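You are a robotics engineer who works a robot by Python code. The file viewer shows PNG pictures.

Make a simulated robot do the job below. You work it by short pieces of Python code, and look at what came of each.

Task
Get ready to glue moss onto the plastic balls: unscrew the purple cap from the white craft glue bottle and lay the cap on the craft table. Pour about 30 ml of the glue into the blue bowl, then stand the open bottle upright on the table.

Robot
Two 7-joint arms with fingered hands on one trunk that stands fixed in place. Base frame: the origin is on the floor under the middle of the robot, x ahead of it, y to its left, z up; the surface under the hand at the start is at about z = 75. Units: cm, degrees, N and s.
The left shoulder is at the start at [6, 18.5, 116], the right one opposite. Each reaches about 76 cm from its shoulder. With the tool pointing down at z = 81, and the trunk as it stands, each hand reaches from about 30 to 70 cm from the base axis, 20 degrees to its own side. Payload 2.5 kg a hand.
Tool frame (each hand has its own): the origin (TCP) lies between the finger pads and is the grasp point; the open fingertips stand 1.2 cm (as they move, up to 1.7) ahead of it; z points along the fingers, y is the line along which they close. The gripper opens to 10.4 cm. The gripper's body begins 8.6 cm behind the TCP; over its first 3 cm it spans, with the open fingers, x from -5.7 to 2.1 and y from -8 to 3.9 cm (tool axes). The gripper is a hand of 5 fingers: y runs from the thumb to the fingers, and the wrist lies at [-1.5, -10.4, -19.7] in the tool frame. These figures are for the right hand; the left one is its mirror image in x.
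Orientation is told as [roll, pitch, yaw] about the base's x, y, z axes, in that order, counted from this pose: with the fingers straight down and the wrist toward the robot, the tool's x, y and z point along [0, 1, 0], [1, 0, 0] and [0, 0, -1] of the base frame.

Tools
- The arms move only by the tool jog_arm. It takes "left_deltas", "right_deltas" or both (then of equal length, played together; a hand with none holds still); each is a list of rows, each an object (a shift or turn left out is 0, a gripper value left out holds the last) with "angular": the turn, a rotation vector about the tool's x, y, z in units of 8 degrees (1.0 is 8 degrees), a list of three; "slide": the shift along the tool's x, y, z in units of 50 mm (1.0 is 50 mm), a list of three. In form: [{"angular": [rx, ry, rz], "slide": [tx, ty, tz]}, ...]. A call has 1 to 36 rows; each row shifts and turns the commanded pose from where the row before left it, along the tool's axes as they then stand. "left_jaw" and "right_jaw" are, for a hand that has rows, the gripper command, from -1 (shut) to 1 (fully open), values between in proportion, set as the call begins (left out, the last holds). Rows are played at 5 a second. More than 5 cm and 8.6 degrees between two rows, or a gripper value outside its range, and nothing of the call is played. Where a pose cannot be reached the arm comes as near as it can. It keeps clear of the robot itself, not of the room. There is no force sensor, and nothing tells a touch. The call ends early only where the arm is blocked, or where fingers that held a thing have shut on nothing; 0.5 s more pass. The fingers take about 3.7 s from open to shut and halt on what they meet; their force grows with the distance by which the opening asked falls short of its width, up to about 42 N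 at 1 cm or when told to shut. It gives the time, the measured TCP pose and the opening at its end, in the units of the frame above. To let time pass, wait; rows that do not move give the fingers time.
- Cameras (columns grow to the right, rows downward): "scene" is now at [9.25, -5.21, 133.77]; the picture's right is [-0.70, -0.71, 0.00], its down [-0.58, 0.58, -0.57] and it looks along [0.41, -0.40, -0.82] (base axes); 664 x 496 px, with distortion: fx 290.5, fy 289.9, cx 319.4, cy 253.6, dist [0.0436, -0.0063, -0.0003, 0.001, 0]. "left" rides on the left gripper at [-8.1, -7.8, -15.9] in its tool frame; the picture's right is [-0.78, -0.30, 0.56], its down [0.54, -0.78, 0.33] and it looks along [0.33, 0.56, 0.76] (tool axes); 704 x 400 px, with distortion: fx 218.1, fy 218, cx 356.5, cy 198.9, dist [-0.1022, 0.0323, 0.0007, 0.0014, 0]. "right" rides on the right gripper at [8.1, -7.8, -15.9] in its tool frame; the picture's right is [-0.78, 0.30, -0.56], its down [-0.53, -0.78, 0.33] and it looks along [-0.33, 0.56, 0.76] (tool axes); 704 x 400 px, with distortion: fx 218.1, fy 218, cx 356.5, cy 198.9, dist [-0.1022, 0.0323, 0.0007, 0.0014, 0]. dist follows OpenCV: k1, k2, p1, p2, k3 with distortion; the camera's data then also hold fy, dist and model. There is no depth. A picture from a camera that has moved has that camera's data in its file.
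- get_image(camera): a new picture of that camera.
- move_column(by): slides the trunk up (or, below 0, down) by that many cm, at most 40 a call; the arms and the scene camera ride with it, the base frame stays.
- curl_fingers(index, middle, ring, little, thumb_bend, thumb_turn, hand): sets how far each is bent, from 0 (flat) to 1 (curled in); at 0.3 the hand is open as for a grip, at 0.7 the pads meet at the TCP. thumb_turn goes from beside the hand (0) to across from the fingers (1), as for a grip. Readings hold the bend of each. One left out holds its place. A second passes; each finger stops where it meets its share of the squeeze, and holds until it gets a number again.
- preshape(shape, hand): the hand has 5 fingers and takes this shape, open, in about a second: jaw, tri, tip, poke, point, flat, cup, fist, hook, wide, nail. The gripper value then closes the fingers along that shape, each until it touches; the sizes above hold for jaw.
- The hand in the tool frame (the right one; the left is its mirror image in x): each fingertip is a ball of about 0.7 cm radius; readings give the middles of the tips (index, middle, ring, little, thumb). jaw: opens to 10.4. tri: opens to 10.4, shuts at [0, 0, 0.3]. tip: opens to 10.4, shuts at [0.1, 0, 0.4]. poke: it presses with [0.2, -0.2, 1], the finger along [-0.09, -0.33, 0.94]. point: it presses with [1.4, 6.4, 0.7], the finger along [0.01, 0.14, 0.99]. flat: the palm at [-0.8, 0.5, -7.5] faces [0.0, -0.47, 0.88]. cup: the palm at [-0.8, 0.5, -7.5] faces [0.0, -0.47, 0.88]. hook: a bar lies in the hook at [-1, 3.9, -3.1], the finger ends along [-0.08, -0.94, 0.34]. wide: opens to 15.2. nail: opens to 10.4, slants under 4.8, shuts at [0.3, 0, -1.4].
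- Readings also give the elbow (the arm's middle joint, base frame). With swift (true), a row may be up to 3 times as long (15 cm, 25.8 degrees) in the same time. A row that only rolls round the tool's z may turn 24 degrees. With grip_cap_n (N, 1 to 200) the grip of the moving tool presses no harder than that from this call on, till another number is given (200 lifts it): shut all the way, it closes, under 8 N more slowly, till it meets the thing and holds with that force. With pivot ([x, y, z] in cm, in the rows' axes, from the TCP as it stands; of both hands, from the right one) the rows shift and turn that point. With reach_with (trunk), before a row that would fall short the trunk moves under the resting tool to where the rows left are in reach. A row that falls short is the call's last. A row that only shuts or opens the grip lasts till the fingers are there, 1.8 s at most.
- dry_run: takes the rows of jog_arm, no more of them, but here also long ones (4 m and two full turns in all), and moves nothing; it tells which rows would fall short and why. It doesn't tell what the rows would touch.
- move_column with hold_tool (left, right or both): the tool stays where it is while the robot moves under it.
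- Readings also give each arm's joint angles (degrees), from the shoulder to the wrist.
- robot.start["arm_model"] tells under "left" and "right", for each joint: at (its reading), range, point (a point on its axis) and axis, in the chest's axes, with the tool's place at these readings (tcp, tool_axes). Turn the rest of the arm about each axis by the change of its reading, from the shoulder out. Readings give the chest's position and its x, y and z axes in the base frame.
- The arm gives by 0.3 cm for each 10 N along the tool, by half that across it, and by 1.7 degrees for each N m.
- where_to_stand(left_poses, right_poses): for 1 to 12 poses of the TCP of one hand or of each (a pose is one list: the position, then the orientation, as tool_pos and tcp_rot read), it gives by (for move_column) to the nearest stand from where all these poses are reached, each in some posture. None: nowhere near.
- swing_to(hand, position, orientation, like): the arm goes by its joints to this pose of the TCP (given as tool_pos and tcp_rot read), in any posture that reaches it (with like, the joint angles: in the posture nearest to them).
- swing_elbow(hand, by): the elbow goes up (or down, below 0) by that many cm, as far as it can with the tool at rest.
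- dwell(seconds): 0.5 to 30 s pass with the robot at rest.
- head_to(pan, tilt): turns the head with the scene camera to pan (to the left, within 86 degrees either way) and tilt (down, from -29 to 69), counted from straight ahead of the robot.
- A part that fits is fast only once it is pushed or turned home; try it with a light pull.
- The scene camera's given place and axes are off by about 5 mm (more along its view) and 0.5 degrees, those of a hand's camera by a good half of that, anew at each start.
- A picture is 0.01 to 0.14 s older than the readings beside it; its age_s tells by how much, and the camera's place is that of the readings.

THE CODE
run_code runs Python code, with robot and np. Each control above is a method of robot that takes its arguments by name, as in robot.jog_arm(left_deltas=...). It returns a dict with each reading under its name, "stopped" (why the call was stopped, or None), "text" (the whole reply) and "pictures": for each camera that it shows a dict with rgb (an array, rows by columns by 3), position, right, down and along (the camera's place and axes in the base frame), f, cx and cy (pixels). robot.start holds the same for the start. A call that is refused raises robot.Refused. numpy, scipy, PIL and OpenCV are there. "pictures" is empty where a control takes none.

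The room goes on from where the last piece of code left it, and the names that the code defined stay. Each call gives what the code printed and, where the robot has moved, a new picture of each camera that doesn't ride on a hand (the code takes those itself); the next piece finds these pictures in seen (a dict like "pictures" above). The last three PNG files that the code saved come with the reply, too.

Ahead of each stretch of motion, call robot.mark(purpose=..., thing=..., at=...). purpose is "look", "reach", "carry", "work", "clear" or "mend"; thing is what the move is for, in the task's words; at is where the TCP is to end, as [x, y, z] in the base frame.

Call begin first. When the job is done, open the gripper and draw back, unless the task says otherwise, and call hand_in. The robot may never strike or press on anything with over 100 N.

Request:
begin()

```text
The code runs in /workdir/runs/start0.
t: 0.0
left_tool_pos: [45.64, 18.81, 112.02]
left_tcp_rot: [-0.2, -0.1, 0.1]
left_gripper_width: 10.38
left_shape: jaw
left_bend: [0.3, 0.3, 0.3, 0.3, 0.3, 0.97]
left_fingertips: [[-0.68, 5.79, 0.31], [1.1, 5.9, 0.41], [2.86, 6.01, -0.07], [4.33, 5.73, -1.88], [0.01, -5.86, 0.15]]
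left_joint angles: [84.9, 49.3, -47.5, 111.2, 67.9, -105.9, 48.9]
left_elbow: [24.85, 37.94, 115.6]
right_tool_pos: [43.89, -22.22, 109.48]
right_tcp_rot: [0.0, 0.1, 0.0]
right_gripper_width: 10.38
right_shape: jaw
right_bend: [0.3, 0.3, 0.3, 0.3, 0.3, 0.97]
right_fingertips: [[0.55, 5.82, 0.3], [-1.04, 5.86, 0.39], [-2.87, 5.88, -0.04], [-4.28, 5.78, -1.84], [0.01, -5.86, 0.2]]
right_joint angles: [72.3, 55.8, -36.5, 117.5, -113.1, 105.5, -135.2]
right_elbow: [21.72, -40.18, 112.36]
trunk travel left (down, up): [-55.5, 38.5]
chest position: [0.02, -0.07, 115.87]
chest axes: [[1.0, 0.0, 0.0], [0.0, 1.0, 0.0], [0.0, 0.0, 1.0]]
head pan, tilt: [-44.8, 55.1]
at 0 s; pictures: scene
```

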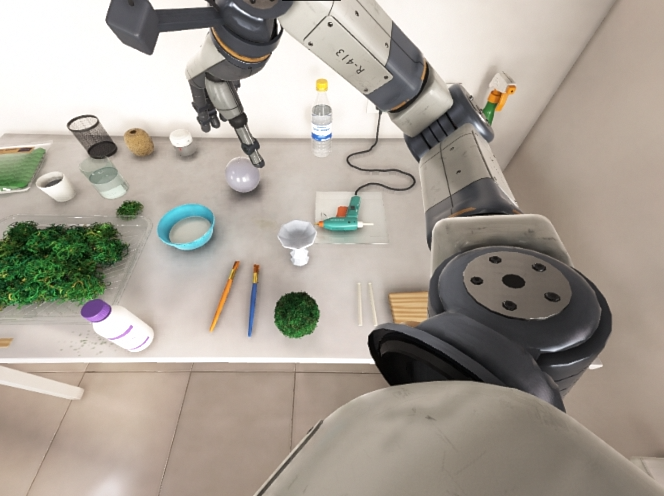

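```python
import numpy as np, cv2, json
from PIL import Image
print(robot.start.keys())
print(json.dumps(robot.start['arm_model'],default=lambda o: np.array(o).tolist()))
print([m for m in dir(robot) if not m.startswith('_')])
P={}
for c in ['scene','left','right']:
    r=robot.get_image(camera=c)
    p=r['pictures'][c]; P[c]=p
    print(c,{k:v for k,v in p.items() if k!='rgb'})
    im=Image.fromarray(p['rgb']); im=im.resize((im.width*2,im.height*2),Image.LANCZOS); im.save(f'{c}0.png')
```

```text
dict_keys(['stopped', 'text', 't', 'left_tool_pos', 'left_tcp_rot', 'left_gripper_width', 'left_shape', 'left_bend', 'left_fingertips', 'left_joint angles', 'left_elbow', 'right_tool_pos', 'right_tcp_rot', 'right_gripper_width', 'right_shape', 'right_bend', 'right_fingertips', 'right_joint angles', 'right_elbow', 'trunk travel left (down, up)', 'chest position', 'chest axes', 'head pan, tilt', 'pictures', 'arm_model'])
{"left": {"at": [84.92, 49.27, -47.55, 111.2, 67.92, -105.86, 48.86], "range": [[-66.0, 170.0], [-23.0, 147.0], [-147.0, 147.0], [2.0, 144.0], [-164.0, 164.0], [-115.0, 115.0], [-172.0, 172.0]], "point": [[6.0, 12.62, 0.0], [6.0, 18.5, 0.0], [11.26, 24.64, -0.47], [24.78, 38.0, -0.32], [29.27, 33.05, 5.03], [35.28, 20.27, 15.67], [38.59, 20.25, 11.28]], "axis": [[0.0, -1.0, 0.0], [0.0886, 0.0, 0.9961], [-0.6499, -0.7578, 0.0578], [0.4441, -0.4404, -0.7803], [-0.34, 0.7229, -0.6015], [-0.6012, -0.6589, -0.452], [-0.6027, 0.0025, 0.798]], "slides": [false, false, false, false, false, false, false], "tcp": [45.75, 18.71, -4.04], "tool_axes": [[0.0004, 1.0, -0.0028], [1.0, -0.0004, 0.0011], [0.0011, -0.0028, -1.0]]}, "right": {"at": [72.33, 55.81, -36.52, 117.49, -113.08, 105.52, -135.25], "range": [[-66.0, 170.0], [-23.0, 147.0], [-147.0, 147.0], [2.0, 144.0], [-164.0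, 164.0], [-115.0, 115.0], [-172.0, 172.0]], "point": [[6.0, -12.62, 0.0], [6.0, -18.5, 0.0], [10.34, -25.2, -1.38], [21.88, -40.16, -3.37], [26.7, -35.68, 2.1], [33.51, -23.68, 13.16], [36.82, -23.68, 8.76]], "axis": [[0.0, -1.0, 0.0], [-0.3036, 0.0, -0.9528], [0.5355, -0.8271, -0.1706], [-0.4527, -0.4517, 0.7688], [0.3852, 0.6785, 0.6255], [-0.5623, 0.71, -0.4239], [0.6019, -0.0001, -0.7986]], "slides": [false, false, false, false, false, false, false], "tcp": [43.95, -22.18, -6.57], "tool_axes": [[-0.0001, 1.0, -0.0001], [1.0, 0.0001, 0.0001], [0.0001, -0.0001, -1.0]]}}
['Refused', 'start']
scene {'position': array([  9.25,  -5.21, 133.77]), 'right': array([-0.7047, -0.7095,  0.    ]), 'down': array([-0.5823,  0.5783, -0.5715]), 'along': array([ 0.4055, -0.4027, -0.8206]), 'f': 290.5, 'cx': 319.4, 'cy': 253.6, 'fy': 289.9, 'dist': array([ 0.0436, -0.0063, -0.0003,  0.001 ,  0.    ]), 'model': 'radial', 'age_s': 0.024}
left {'position': array([ 37.8 ,  10.68, 127.82]), 'right': array([-0.2961, -0.7783, -0.5537]), 'down': array([-0.776 ,  0.534 , -0.3357]), 'along': array([ 0.557 ,  0.3303, -0.762 ]), 'f': 218.1, 'cx': 356.5, 'cy': 198.9, 'fy': 218.0, 'dist': array([-0.1022,  0.0323,  0.0007,  0.0014,  0.    ]), 'model': 'radial', 'age_s': 0.017}
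right {'position': array([ 36.13, -14.  , 125.47]), 'right': array([ 0.2965, -0.7756,  0.5572]), 'down': array([-0.7762, -0.5355, -0.3326]), 'along': array([ 0.5564, -0.334 , -0.7608]), 'f': 218.1, 'cx': 356.5, 'cy': 198.9, 'fy': 218.0, 'dist': array([-0.1022,  0.0323,  0.0007,  0.0014,  0.    ]), 'model': 'radial', 'age_s': 0.043}
at 0 s; pictures: scene0.png, left0.png, right0.png
```

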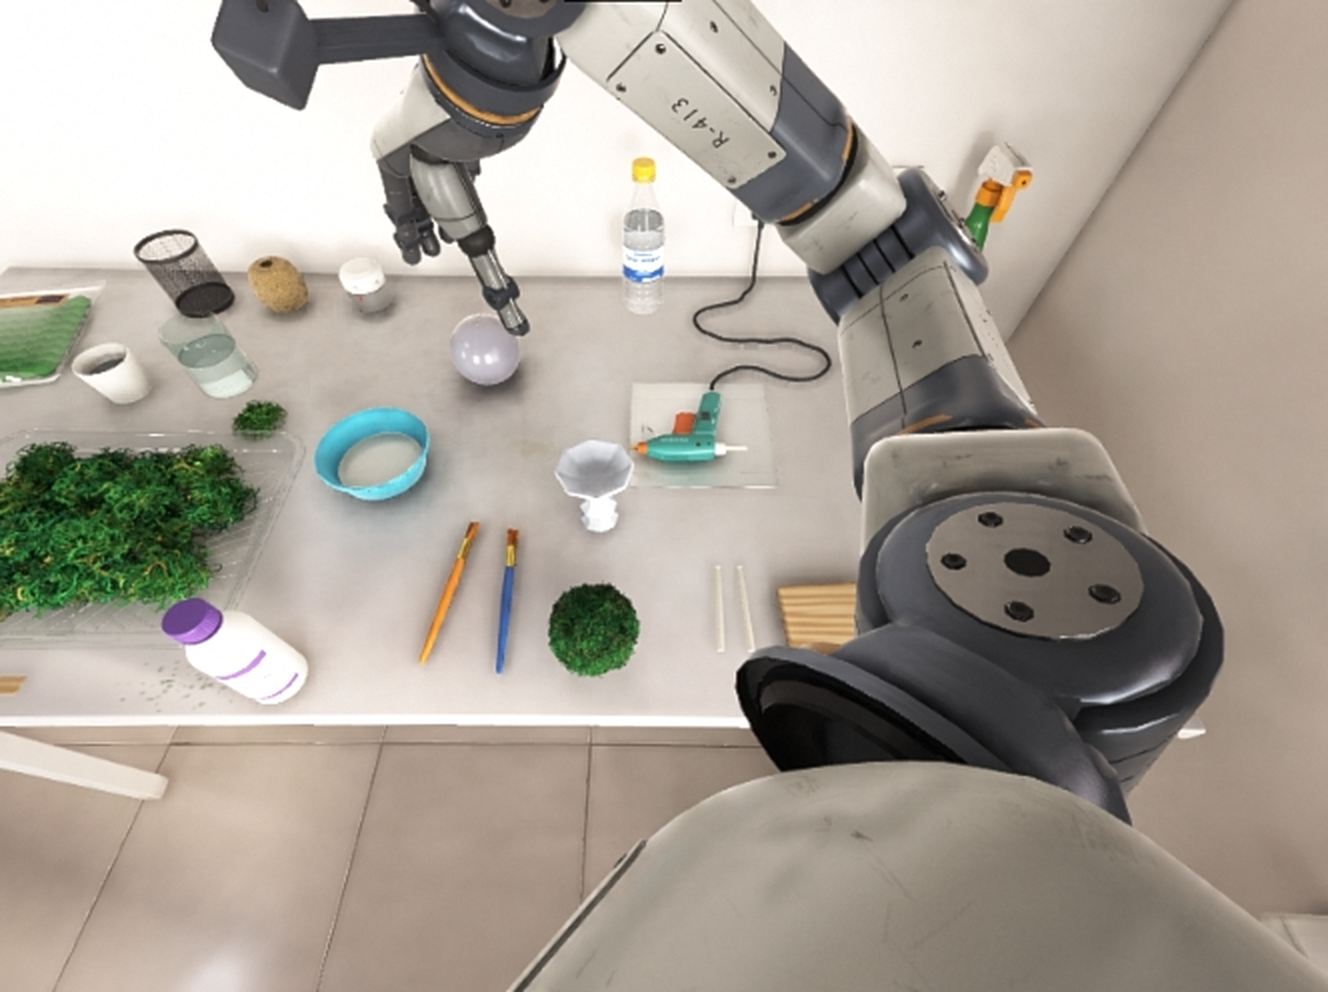

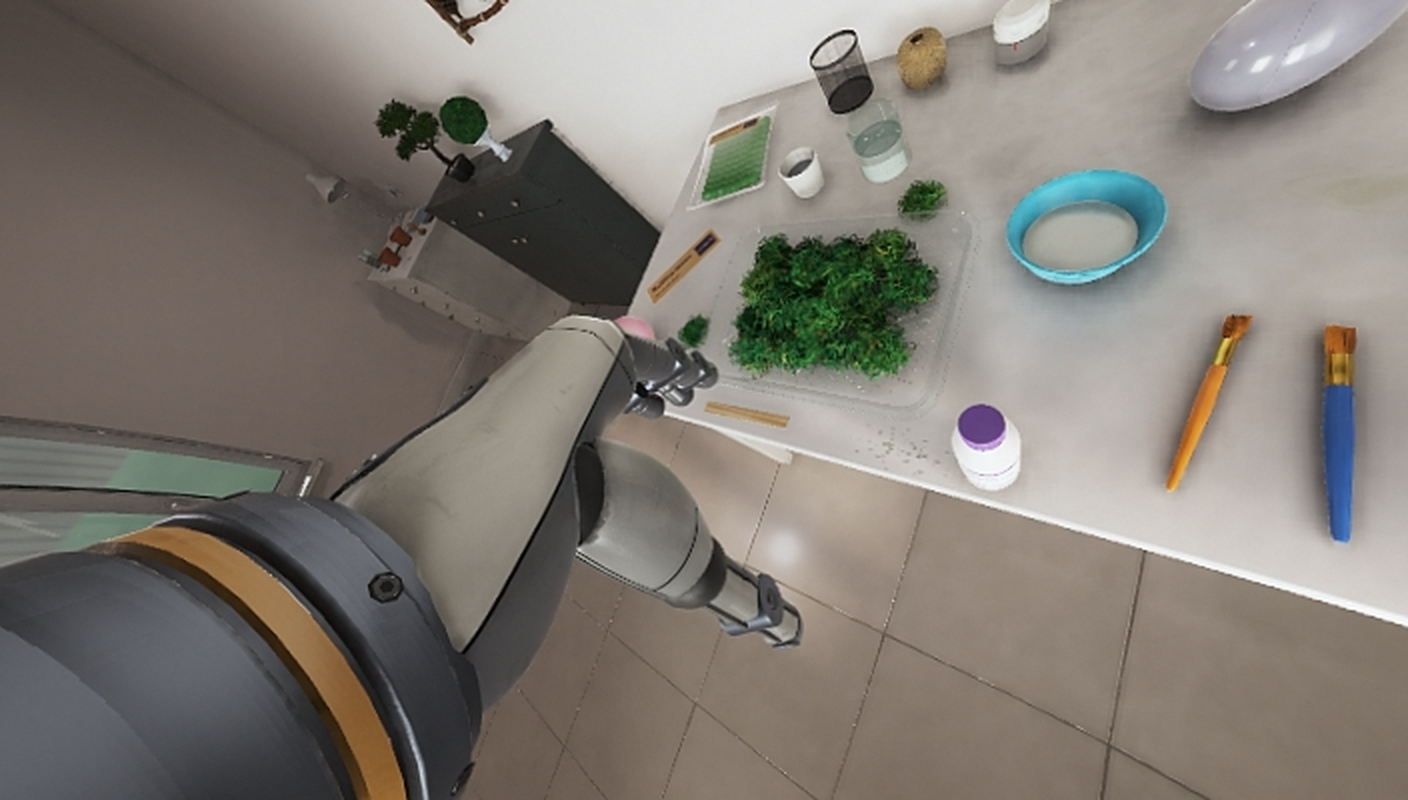

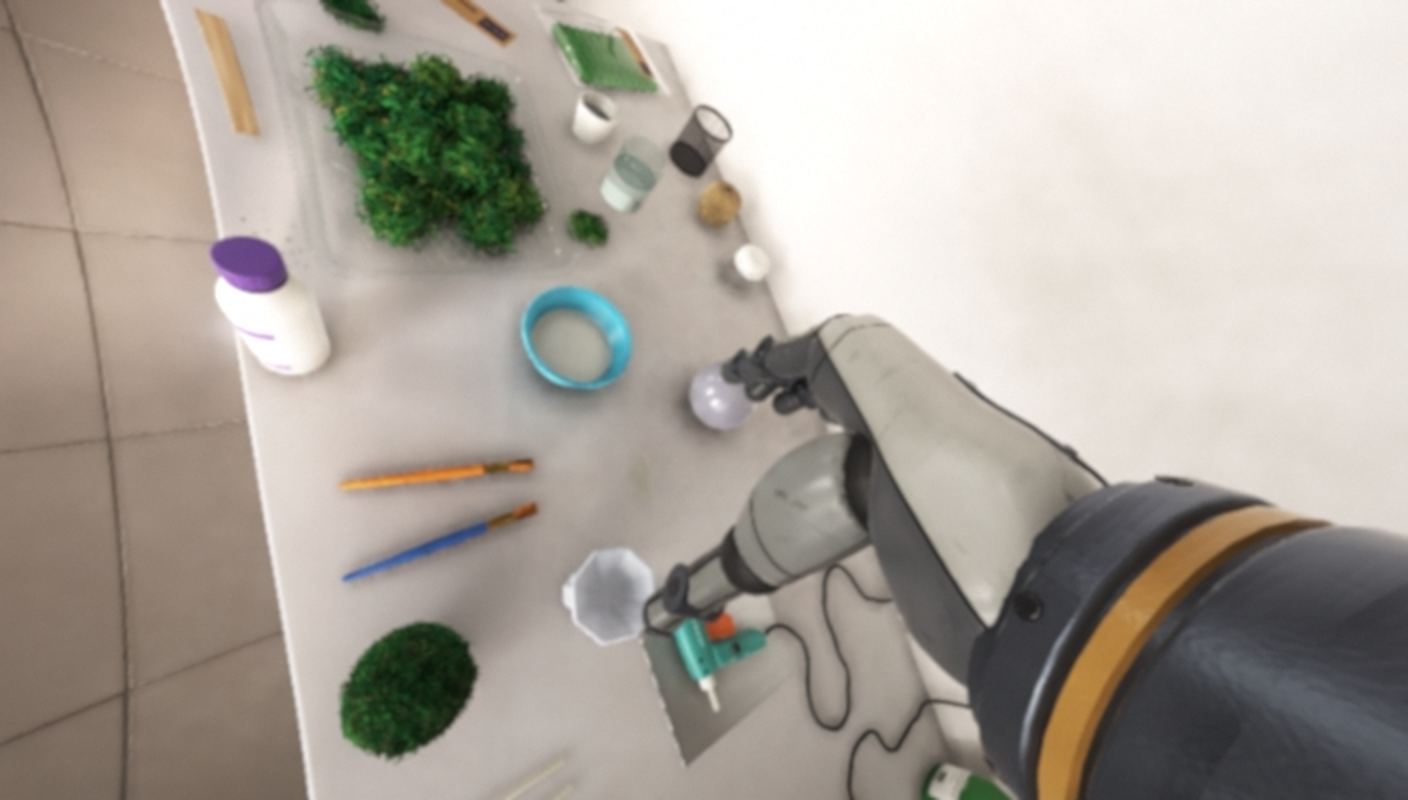

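```python
from scipy.spatial.transform import Rotation as Rot
from PIL import ImageDraw
np.set_printoptions(precision=2,suppress=True)
def Kd(p): return np.array([[p['f'],0,p['cx']],[0,p.get('fy',p['f']),p['cy']],[0,0,1.]]), np.array(p['dist'],float)
def ray(p,u,v):
    K,d=Kd(p)
    x=cv2.undistortPointsIter(np.array([[[u,v]]],float),K,d,None,None,(cv2.TERM_CRITERIA_COUNT|cv2.TERM_CRITERIA_EPS,100,1e-9))[0,0]
    r=x[0]*np.array(p['right'])+x[1]*np.array(p['down'])+np.array(p['along'])
    return np.array(p['position'],float), r/np.linalg.norm(r)
def onz(p,u,v,z):
    o,r=ray(p,u,v); return o+r*(z-o[2])/r[2]
def proj(p,X):
    X=np.atleast_2d(np.array(X,float))-np.array(p['position'])
    C=np.stack([X@np.array(p['right']),X@np.array(p['down']),X@np.array(p['along'])],1)
    K,d=Kd(p)
    uv,_=cv2.projectPoints(C,np.zeros(3),np.zeros(3),K,d)
    return uv[:,0]
def tri(obs):
    A=np.zeros((3,3));b=np.zeros(3);rs=[]
    for p,u,v in obs:
        o,r=ray(p,u,v);M=np.eye(3)-np.outer(r,r);A+=M;b+=M@o;rs.append((o,M))
    X=np.linalg.solve(A,b)
    return X,[float(np.linalg.norm(M@(X-o))) for o,M in rs]
def crop(p,box,s,name=None,curves=(),grid=10,gamma=1.0):
    x0,y0,x1,y1=box
    a=p['rgb']
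    if gamma!=1: a=(255*(a/255.)**gamma).astype(np.uint8)
    im=Image.fromarray(a).crop(box).resize(((x1-x0)*s,(y1-y0)*s),Image.BICUBIC)
    d=ImageDraw.Draw(im)
    if grid:
        for x in range((x0//grid+1)*grid,x1,grid):
            X=(x-x0+.5)*s; d.line([(X,0),(X,7)],fill=(255,0,0)); d.text((X-8,8),str(x),fill=(255,0,0))
        for y in range((y0//grid+1)*grid,y1,grid):
            Y=(y-y0+.5)*s; d.line([(0,Y),(7,Y)],fill=(255,0,0)); d.text((9,Y-5),str(y),fill=(255,0,0))
    for pts,col in curves:
        uv=proj(p,pts)
        for u,v in uv:
            X=(u-x0+.5)*s;Y=(v-y0+.5)*s
            d.ellipse([X-1.2,Y-1.2,X+1.2,Y+1.2],fill=col)
    if name: im.save(name)
    return im
def hcat(ims,name):
    W=sum(i.width for i in ims);H=max(i.height for i in ims)
    o=Image.new('RGB',(W,H));x=0
    for i in ims: o.paste(i,(x,0));x+=i.width
    o.save(name)
def circ(c,r,n=48):
    t=np.linspace(0,2*np.pi,n,endpoint=False)
    return np.array(c)+r*np.stack([np.cos(t),np.sin(t),0*t],1)
P0=dict(P)
crop(P['scene'],(70,280,170,365),10,'a.png',gamma=2)
crop(P['left'],(460,190,530,260),13,'b.png')
crop(P['right'],(90,105,180,200),10,'c.png',gamma=2)
print(tri([(P['scene'],95,309),(P['left'],490.5,211.5),(P['right'],123,128)]))
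```

```text
(array([48.73,  6.38, 90.22]), [0.42881600412805004, 0.24590780314823435, 0.6524149467874194])
at 0 s; pictures: a.png, b.png, c.png
```

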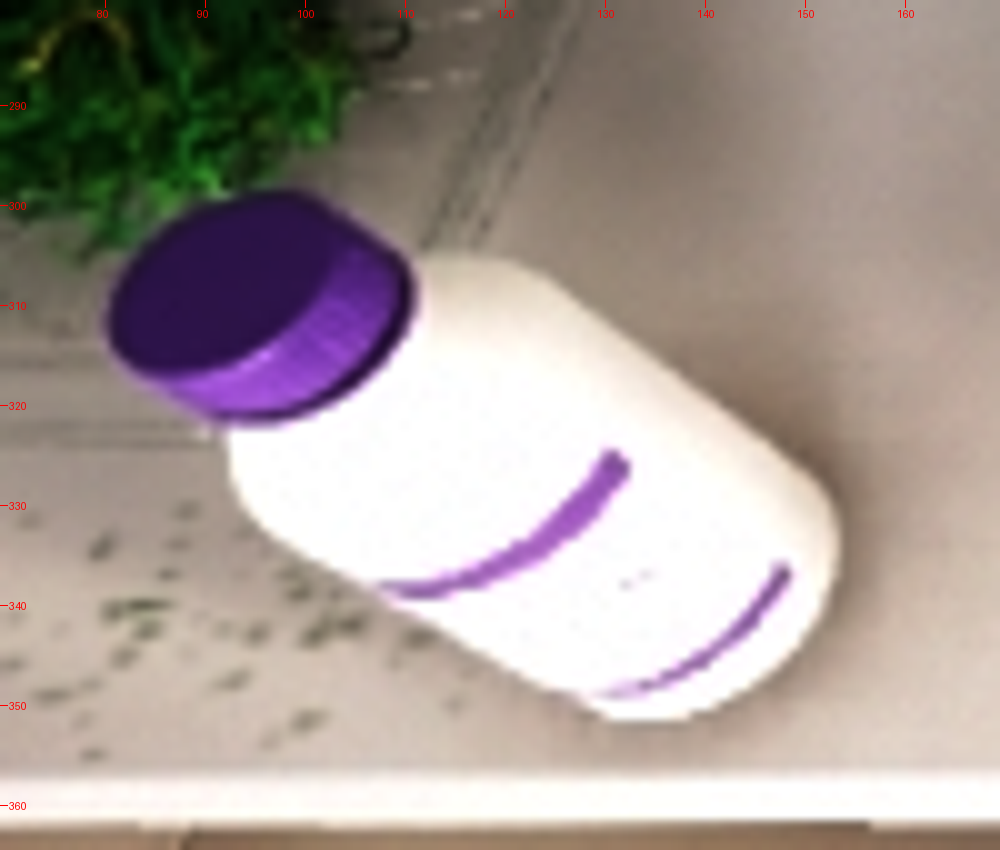

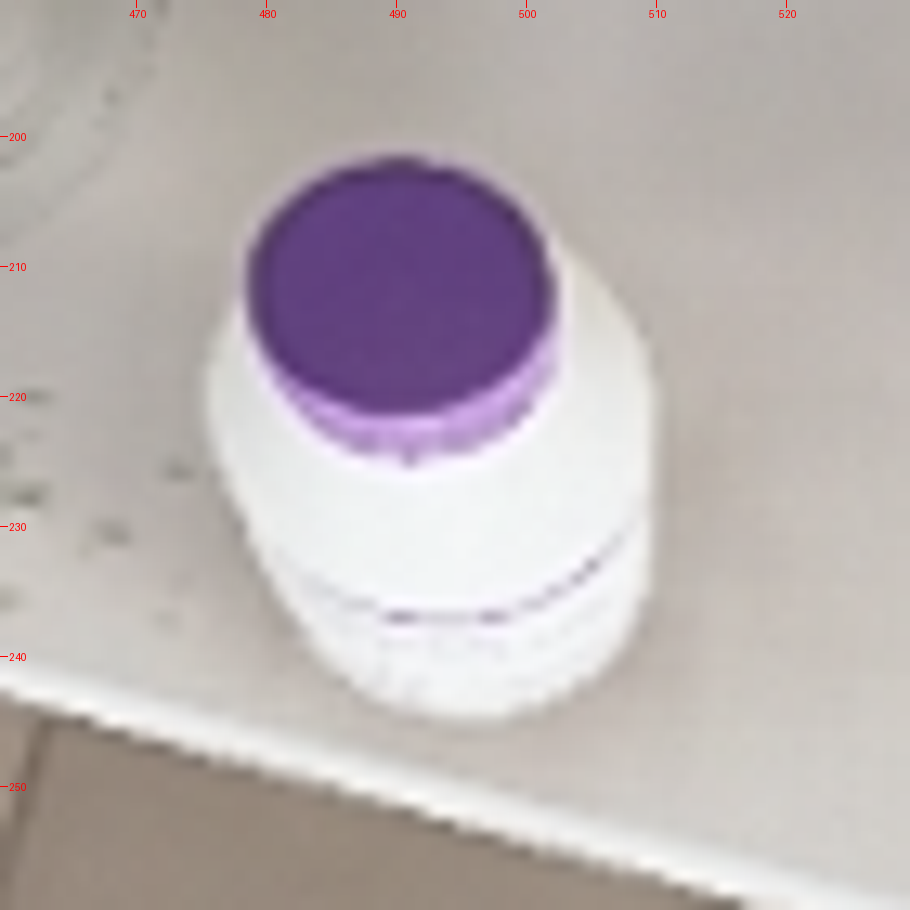

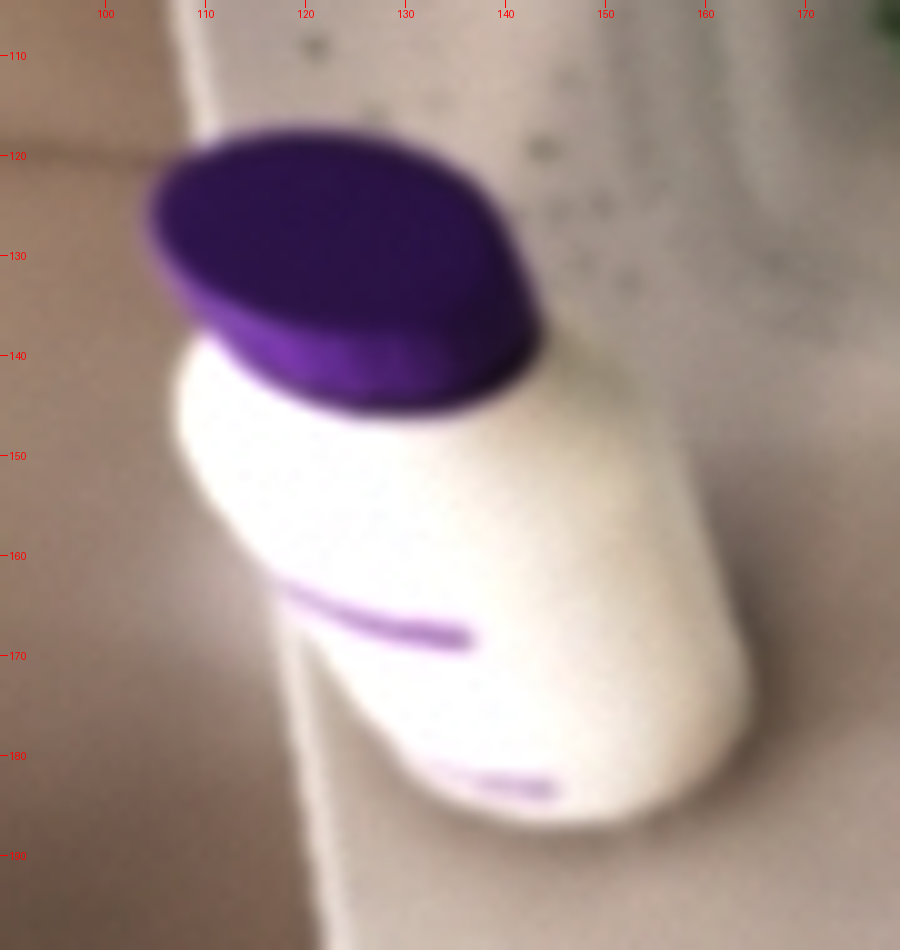

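```python
S,L,R=P0['scene'],P0['left'],P0['right']
capc,e=tri([(S,91.7,307.8),(L,490.2,211.5),(R,121.8,127.5)]);print('cap top',capc,e)
print('orange brush end',tri([(S,211.3,330.5),(L,585,244.5),(R,171,243)]))
print('blue brush end',tri([(S,249.5,336),(L,670.5,270.5),(R,171.5,289.5)]))
print('orange brush tip',tri([(S,237,261),(L,619.5,157.5),(R,266.5,232.5)]))
print('blue brush tip',tri([(S,256.5,264.5),(L,670.5,162.5),(R,268,254)]))
crop(S,(145,190,230,260),11,'a.png')
crop(L,(495,75,595,150),10,'b.png')
crop(R,(250,135,325,205),12,'c.png')
```

```text
cap top [48.65  6.42 90.68] [0.24410731648003495, 0.2641003291308698, 0.490089511741075]
orange brush end (array([39.93, -4.51, 75.91]), [0.12136024350163112, 0.44806037858458014, 0.5581160952728704])
blue brush end (array([33.41, -9.28, 76.13]), [0.11603199235377212, 0.43226828793390565, 0.5333518357043323])
orange brush tip (array([ 50.24, -18.29,  76.07]), [0.21752360708305665, 0.3212538480530834, 0.45659370679129385])
blue brush tip (array([ 46.25, -20.93,  76.12]), [0.2756699833173194, 0.33779278768264276, 0.503744436050307])
at 0 s; pictures: a.png, b.png, c.png
```

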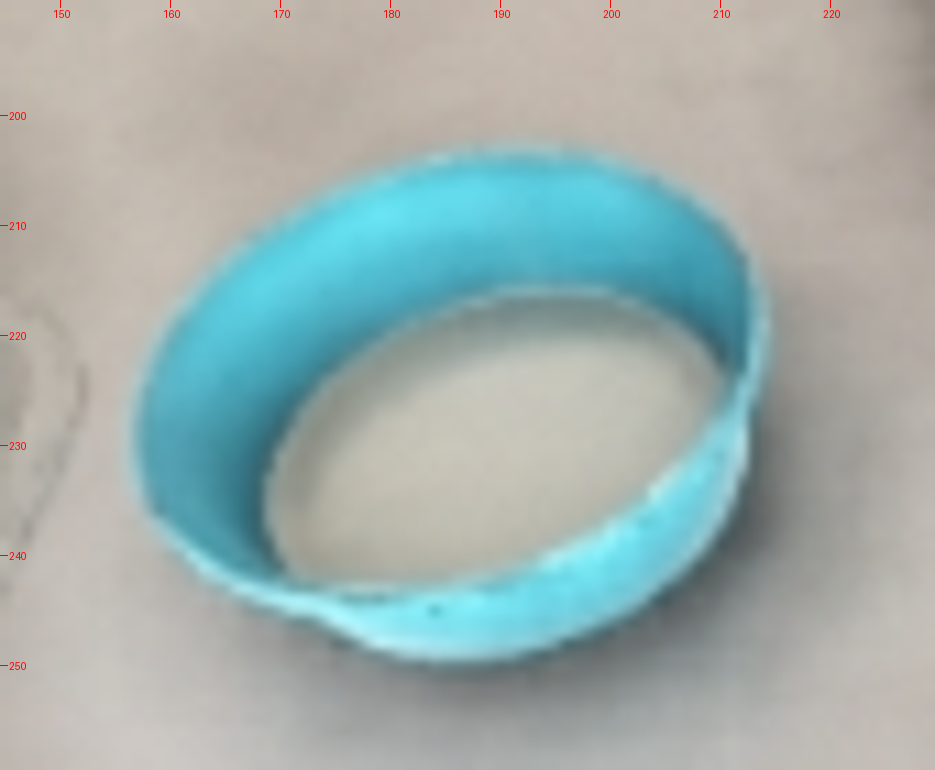

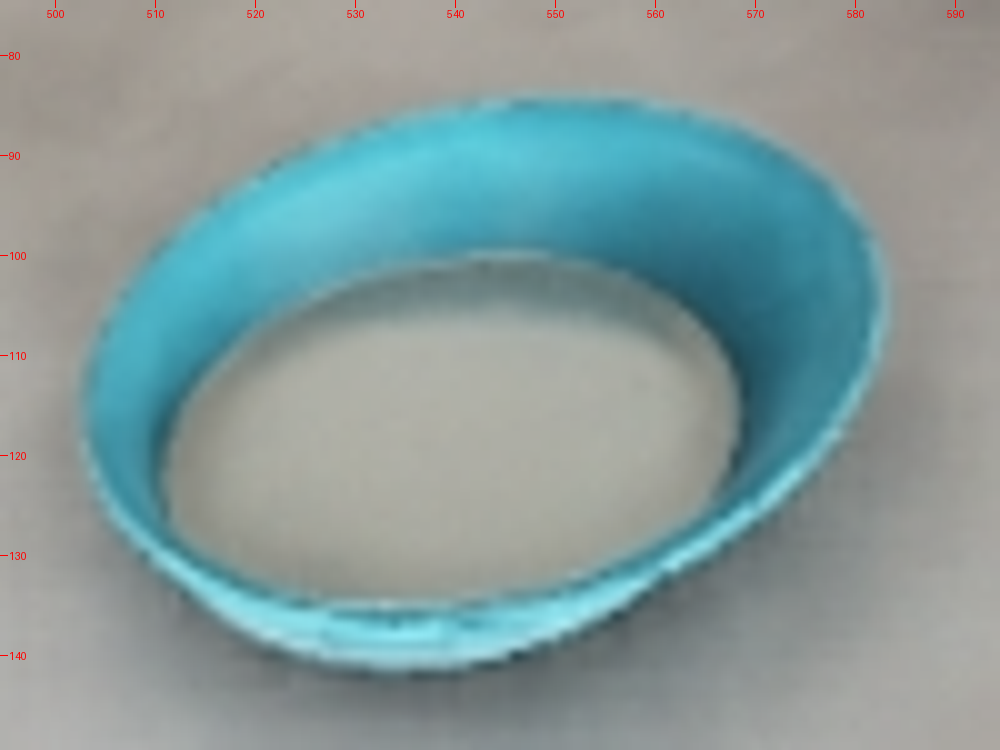

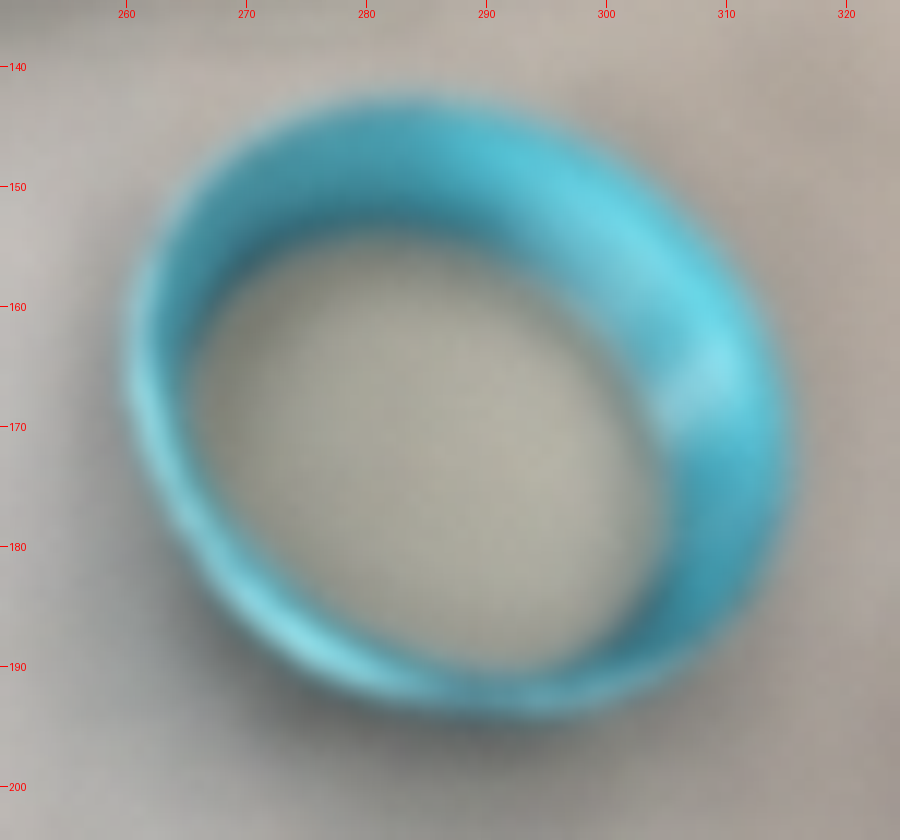

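```python
from scipy.optimize import least_squares
def px(box,s,pts): return [(box[0]+x/s-.5,box[1]+y/s-.5) for x,y in pts]
def fitcirc(obs,x0,fixz=None):
    def res(q):
        z=q[2] if fixz is None else fixz
        o=[]
        for p,pts in obs:
            for u,v in pts:
                X=onz(p,u,v,z); o.append(np.hypot(X[0]-q[0],X[1]-q[1])-q[3])
        return o
    r=least_squares(res,x0); return r.x,np.std(r.fun)
rimS=px((145,190),11,[(132,440),(160,340),(260,230),(400,163),(520,143),(640,163),(730,225),(768,320),(745,410),(650,510),(500,590),(330,615),(220,580),(150,515)])
rimL=px((495,75),10,[(80,410),(115,300),(230,190),(400,115),(560,92),(720,115),(840,185),(890,290),(845,435),(700,555),(560,602),(400,618),(240,595),(120,520)])
rimR=px((250,135),12,[(125,350),(165,225),(270,125),(400,92),(560,125),(700,230),(780,360),(795,470),(750,600),(660,690),(530,720),(330,670),(190,530)])
lS=px((145,190),11,[(265,490),(300,410),(400,330),(550,290),(660,310),(725,370),(285,560)])
lL=px((495,75),10,[(165,480),(200,380),(300,305),(400,268),(500,255),(620,272),(710,330),(740,410),(720,490),(600,570),(420,600),(250,580),(180,530)])
lR=px((250,135),12,[(185,400),(215,310),(290,250),(380,230),(500,262),(600,345),(660,450),(670,530),(630,615),(520,672)])
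print('rim',fitcirc([(S,rimS),(L,rimL),(R,rimR)],[60,-15,80,6]))
print('liq',fitcirc([(S,lS),(L,lL),(R,lR)],[60,-15,77,5]))
for nm,p,a,b in [('S',S,rimS,lS),('L',L,rimL,lL),('R',R,rimR,lR)]:
    print(nm,fitcirc([(p,a)],[60,-15,80,6],80.5),fitcirc([(p,b)],[60,-15,80,6],76.5))
B=np.array([48.65,6.42])
cv=[(circ([*B,90.7],2.1),(255,255,0)),(circ([*B,88.7],2.1),(0,255,0)),(circ([*B,75.5],3.2),(255,0,0)),(circ([*B,85.5],3.2),(0,0,255))]
crop(S,(70,280,170,365),10,'a.png',cv,gamma=2)
crop(L,(460,190,530,260),13,'b.png',cv)
crop(R,(90,105,180,200),10,'c.png',cv,gamma=2)
print('edge',onz(S,20,358,75.3),onz(S,200,357.5,75.3),onz(S,360,358,75.3))
for nm,u,v,z in [('tray corner near',110,322,78),('tray corner far',152,220,78),('goblet base',300,258,75.3),('goblet top',297,235,85),('mossball',297,314,80),('ball',243,175,80),('moss',130,209,76)]: print(nm,onz(S,u,v,z))
```

```text
rim (array([ 65.13, -14.99,  80.2 ,   6.72]), np.float64(0.3206992831659698))
liq (array([ 64.83, -14.84,  77.87,   4.93]), np.float64(0.38111588476483993))
S (array([ 64.51, -15.01,  83.06,   6.63]), np.float64(0.08017809277197965)) (array([ 65.42, -15.14,  67.41,   5.14]), np.float64(0.04156228457395937))
L (array([ 64.72, -14.99,  79.42,   6.63]), np.float64(0.0785436732070699)) (array([ 65.43, -15.67,  73.58,   4.96]), np.float64(0.23373066307667886))
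R (array([ 65.52, -14.76,  80.  ,   6.76]), np.float64(0.08769766519542829)) (array([ 66.23, -14.66,  80.  ,   5.19]), np.float64(0.09840072818595465))
edge [61.1  23.65 75.3 ] [37.   -0.01 75.3 ] [ 14.92 -21.99  75.3 ]
tray corner near [54.25  8.4  78.  ]
tray corner far [ 73.73 -10.01  78.  ]
goblet base [ 40.54 -29.64  75.3 ]
goblet top [ 40.18 -29.17  85.  ]
mossball [ 28.63 -18.25  80.  ]
ball [ 69.5 -35.3  80. ]
moss [83.67 -7.95 76.  ]
at 0 s; pictures: a.png, b.png, c.png
```

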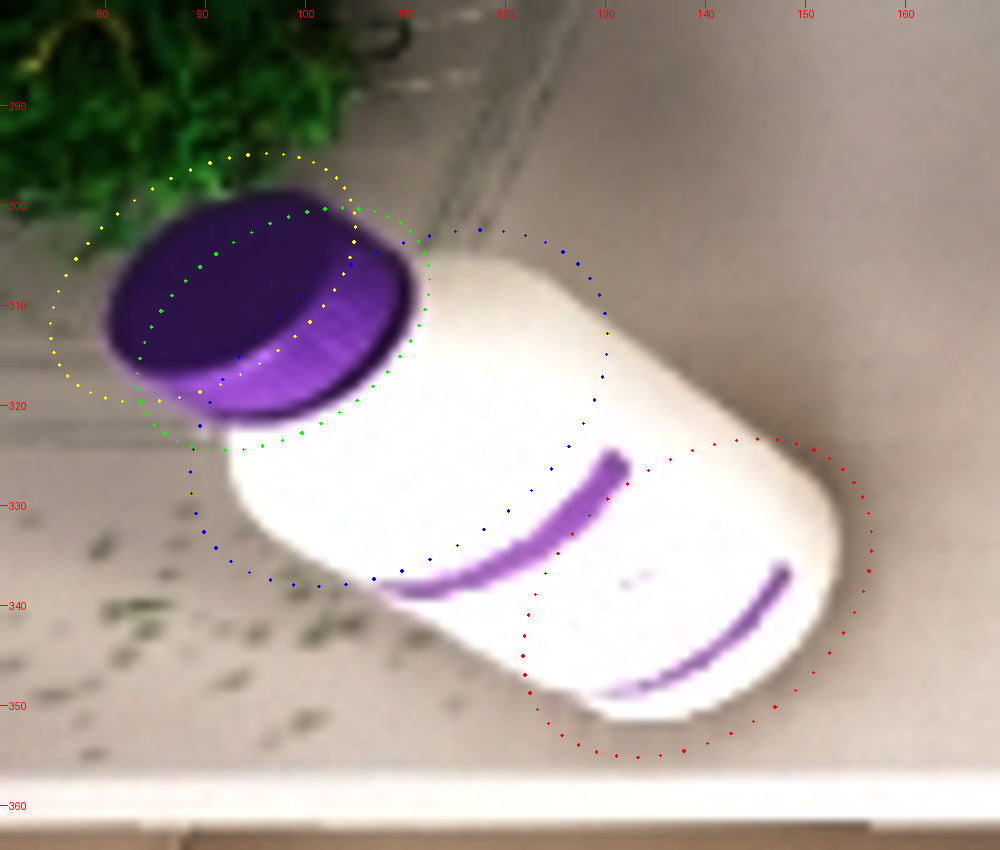

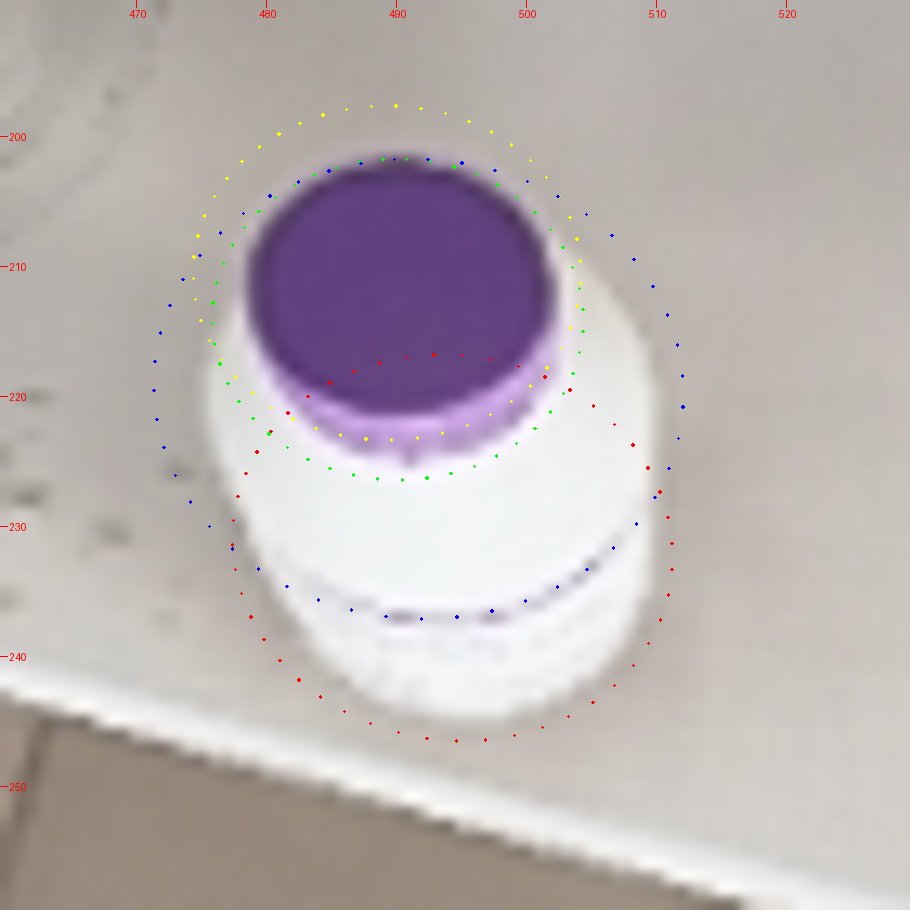

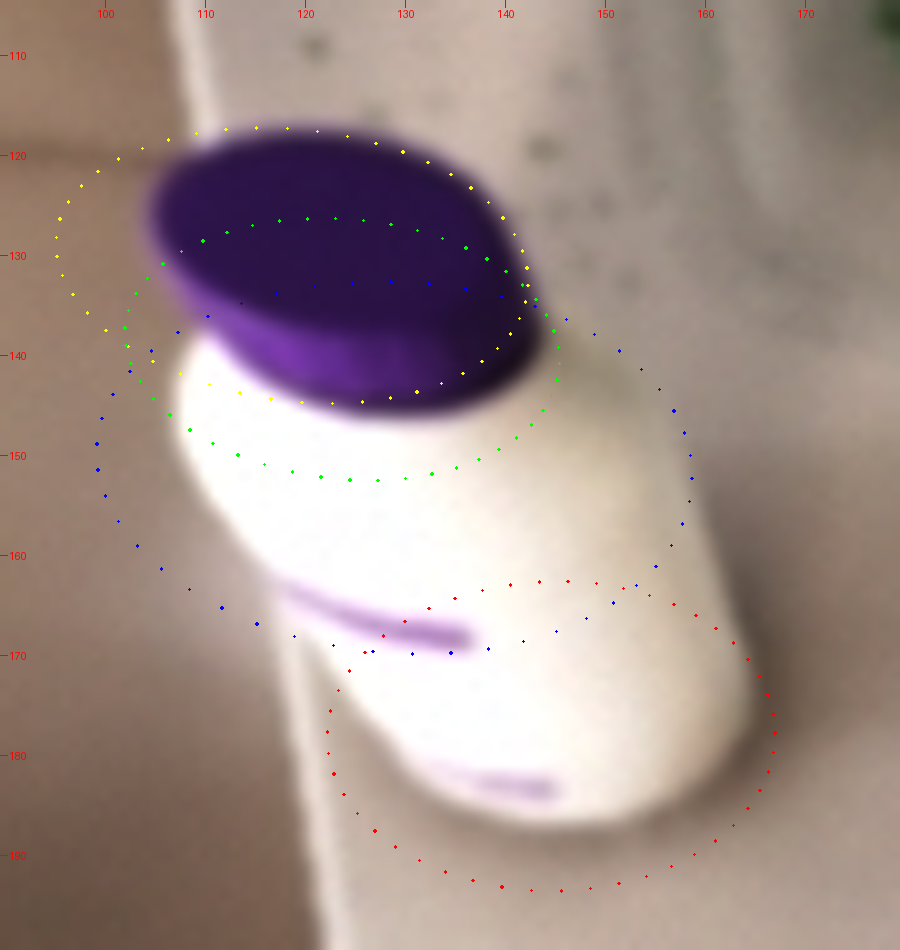

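```python
R0=np.array([[0,1,0],[1,0,0],[0,0,-1.]]).T
def rpy2R(a): return Rot.from_euler('xyz',a,degrees=True).as_matrix()@R0
def R2rpy(M): return Rot.from_matrix(M@R0.T).as_euler('xyz',degrees=True)
def pose(r,h): return np.array(r[h+'_tool_pos'],float),rpy2R(r[h+'_tcp_rot'])
def tips(r,h):
    p,M=pose(r,h); return p+np.array(r[h+'_fingertips'])@M.T
def ballout(p,c,r=0.7,n=20):
    d=c-np.array(p['position']);d/=np.linalg.norm(d);a=np.cross(d,[0.3,0.2,1]);a/=np.linalg.norm(a);b=np.cross(d,a)
    t=np.linspace(0,2*np.pi,n,endpoint=False);return c+r*(np.outer(np.cos(t),a)+np.outer(np.sin(t),b))
st=robot.start
i1=crop(S,(185,95,275,180),8,None,[(ballout(S,c),(255,0,0)) for c in tips(st,'right')],gamma=.6)
i2=crop(L,(300,160,410,335),5,None,[(ballout(L,c),(255,0,0)) for c in tips(st,'left')],gamma=.6)
i3=crop(R,(310,160,420,335),5,None,[(ballout(R,c),(255,0,0)) for c in tips(st,'right')],gamma=.6)
hcat([i1,i2,i3],'a.png')
crop(S,(0,200,180,370),6,'b.png',gamma=2)
crop(L,(340,85,530,260),6,'c.png',gamma=1.5)
d=robot.dry_run(left_deltas=[{'slide':[0,0,1]}]);print(d)
```

```text
{'stopped': None, 'text': 'every row is in reach\nleft fingertips at the last pose, as now bent (base frame): [[51.6, 18.1, 106.7], [51.7, 19.8, 106.6], [51.8, 21.5, 107.0], [51.5, 23.0, 108.9], [39.9, 18.7, 106.8]]', 'every row is in reach': '', 'left fingertips at the last pose, as now bent (base frame)': [[51.6, 18.1, 106.7], [51.7, 19.8, 106.6], [51.8, 21.5, 107.0], [51.5, 23.0, 108.9], [39.9, 18.7, 106.8]], 'pictures': {}}
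at 0 s; pictures: scene, a.png, b.png, c.png
```

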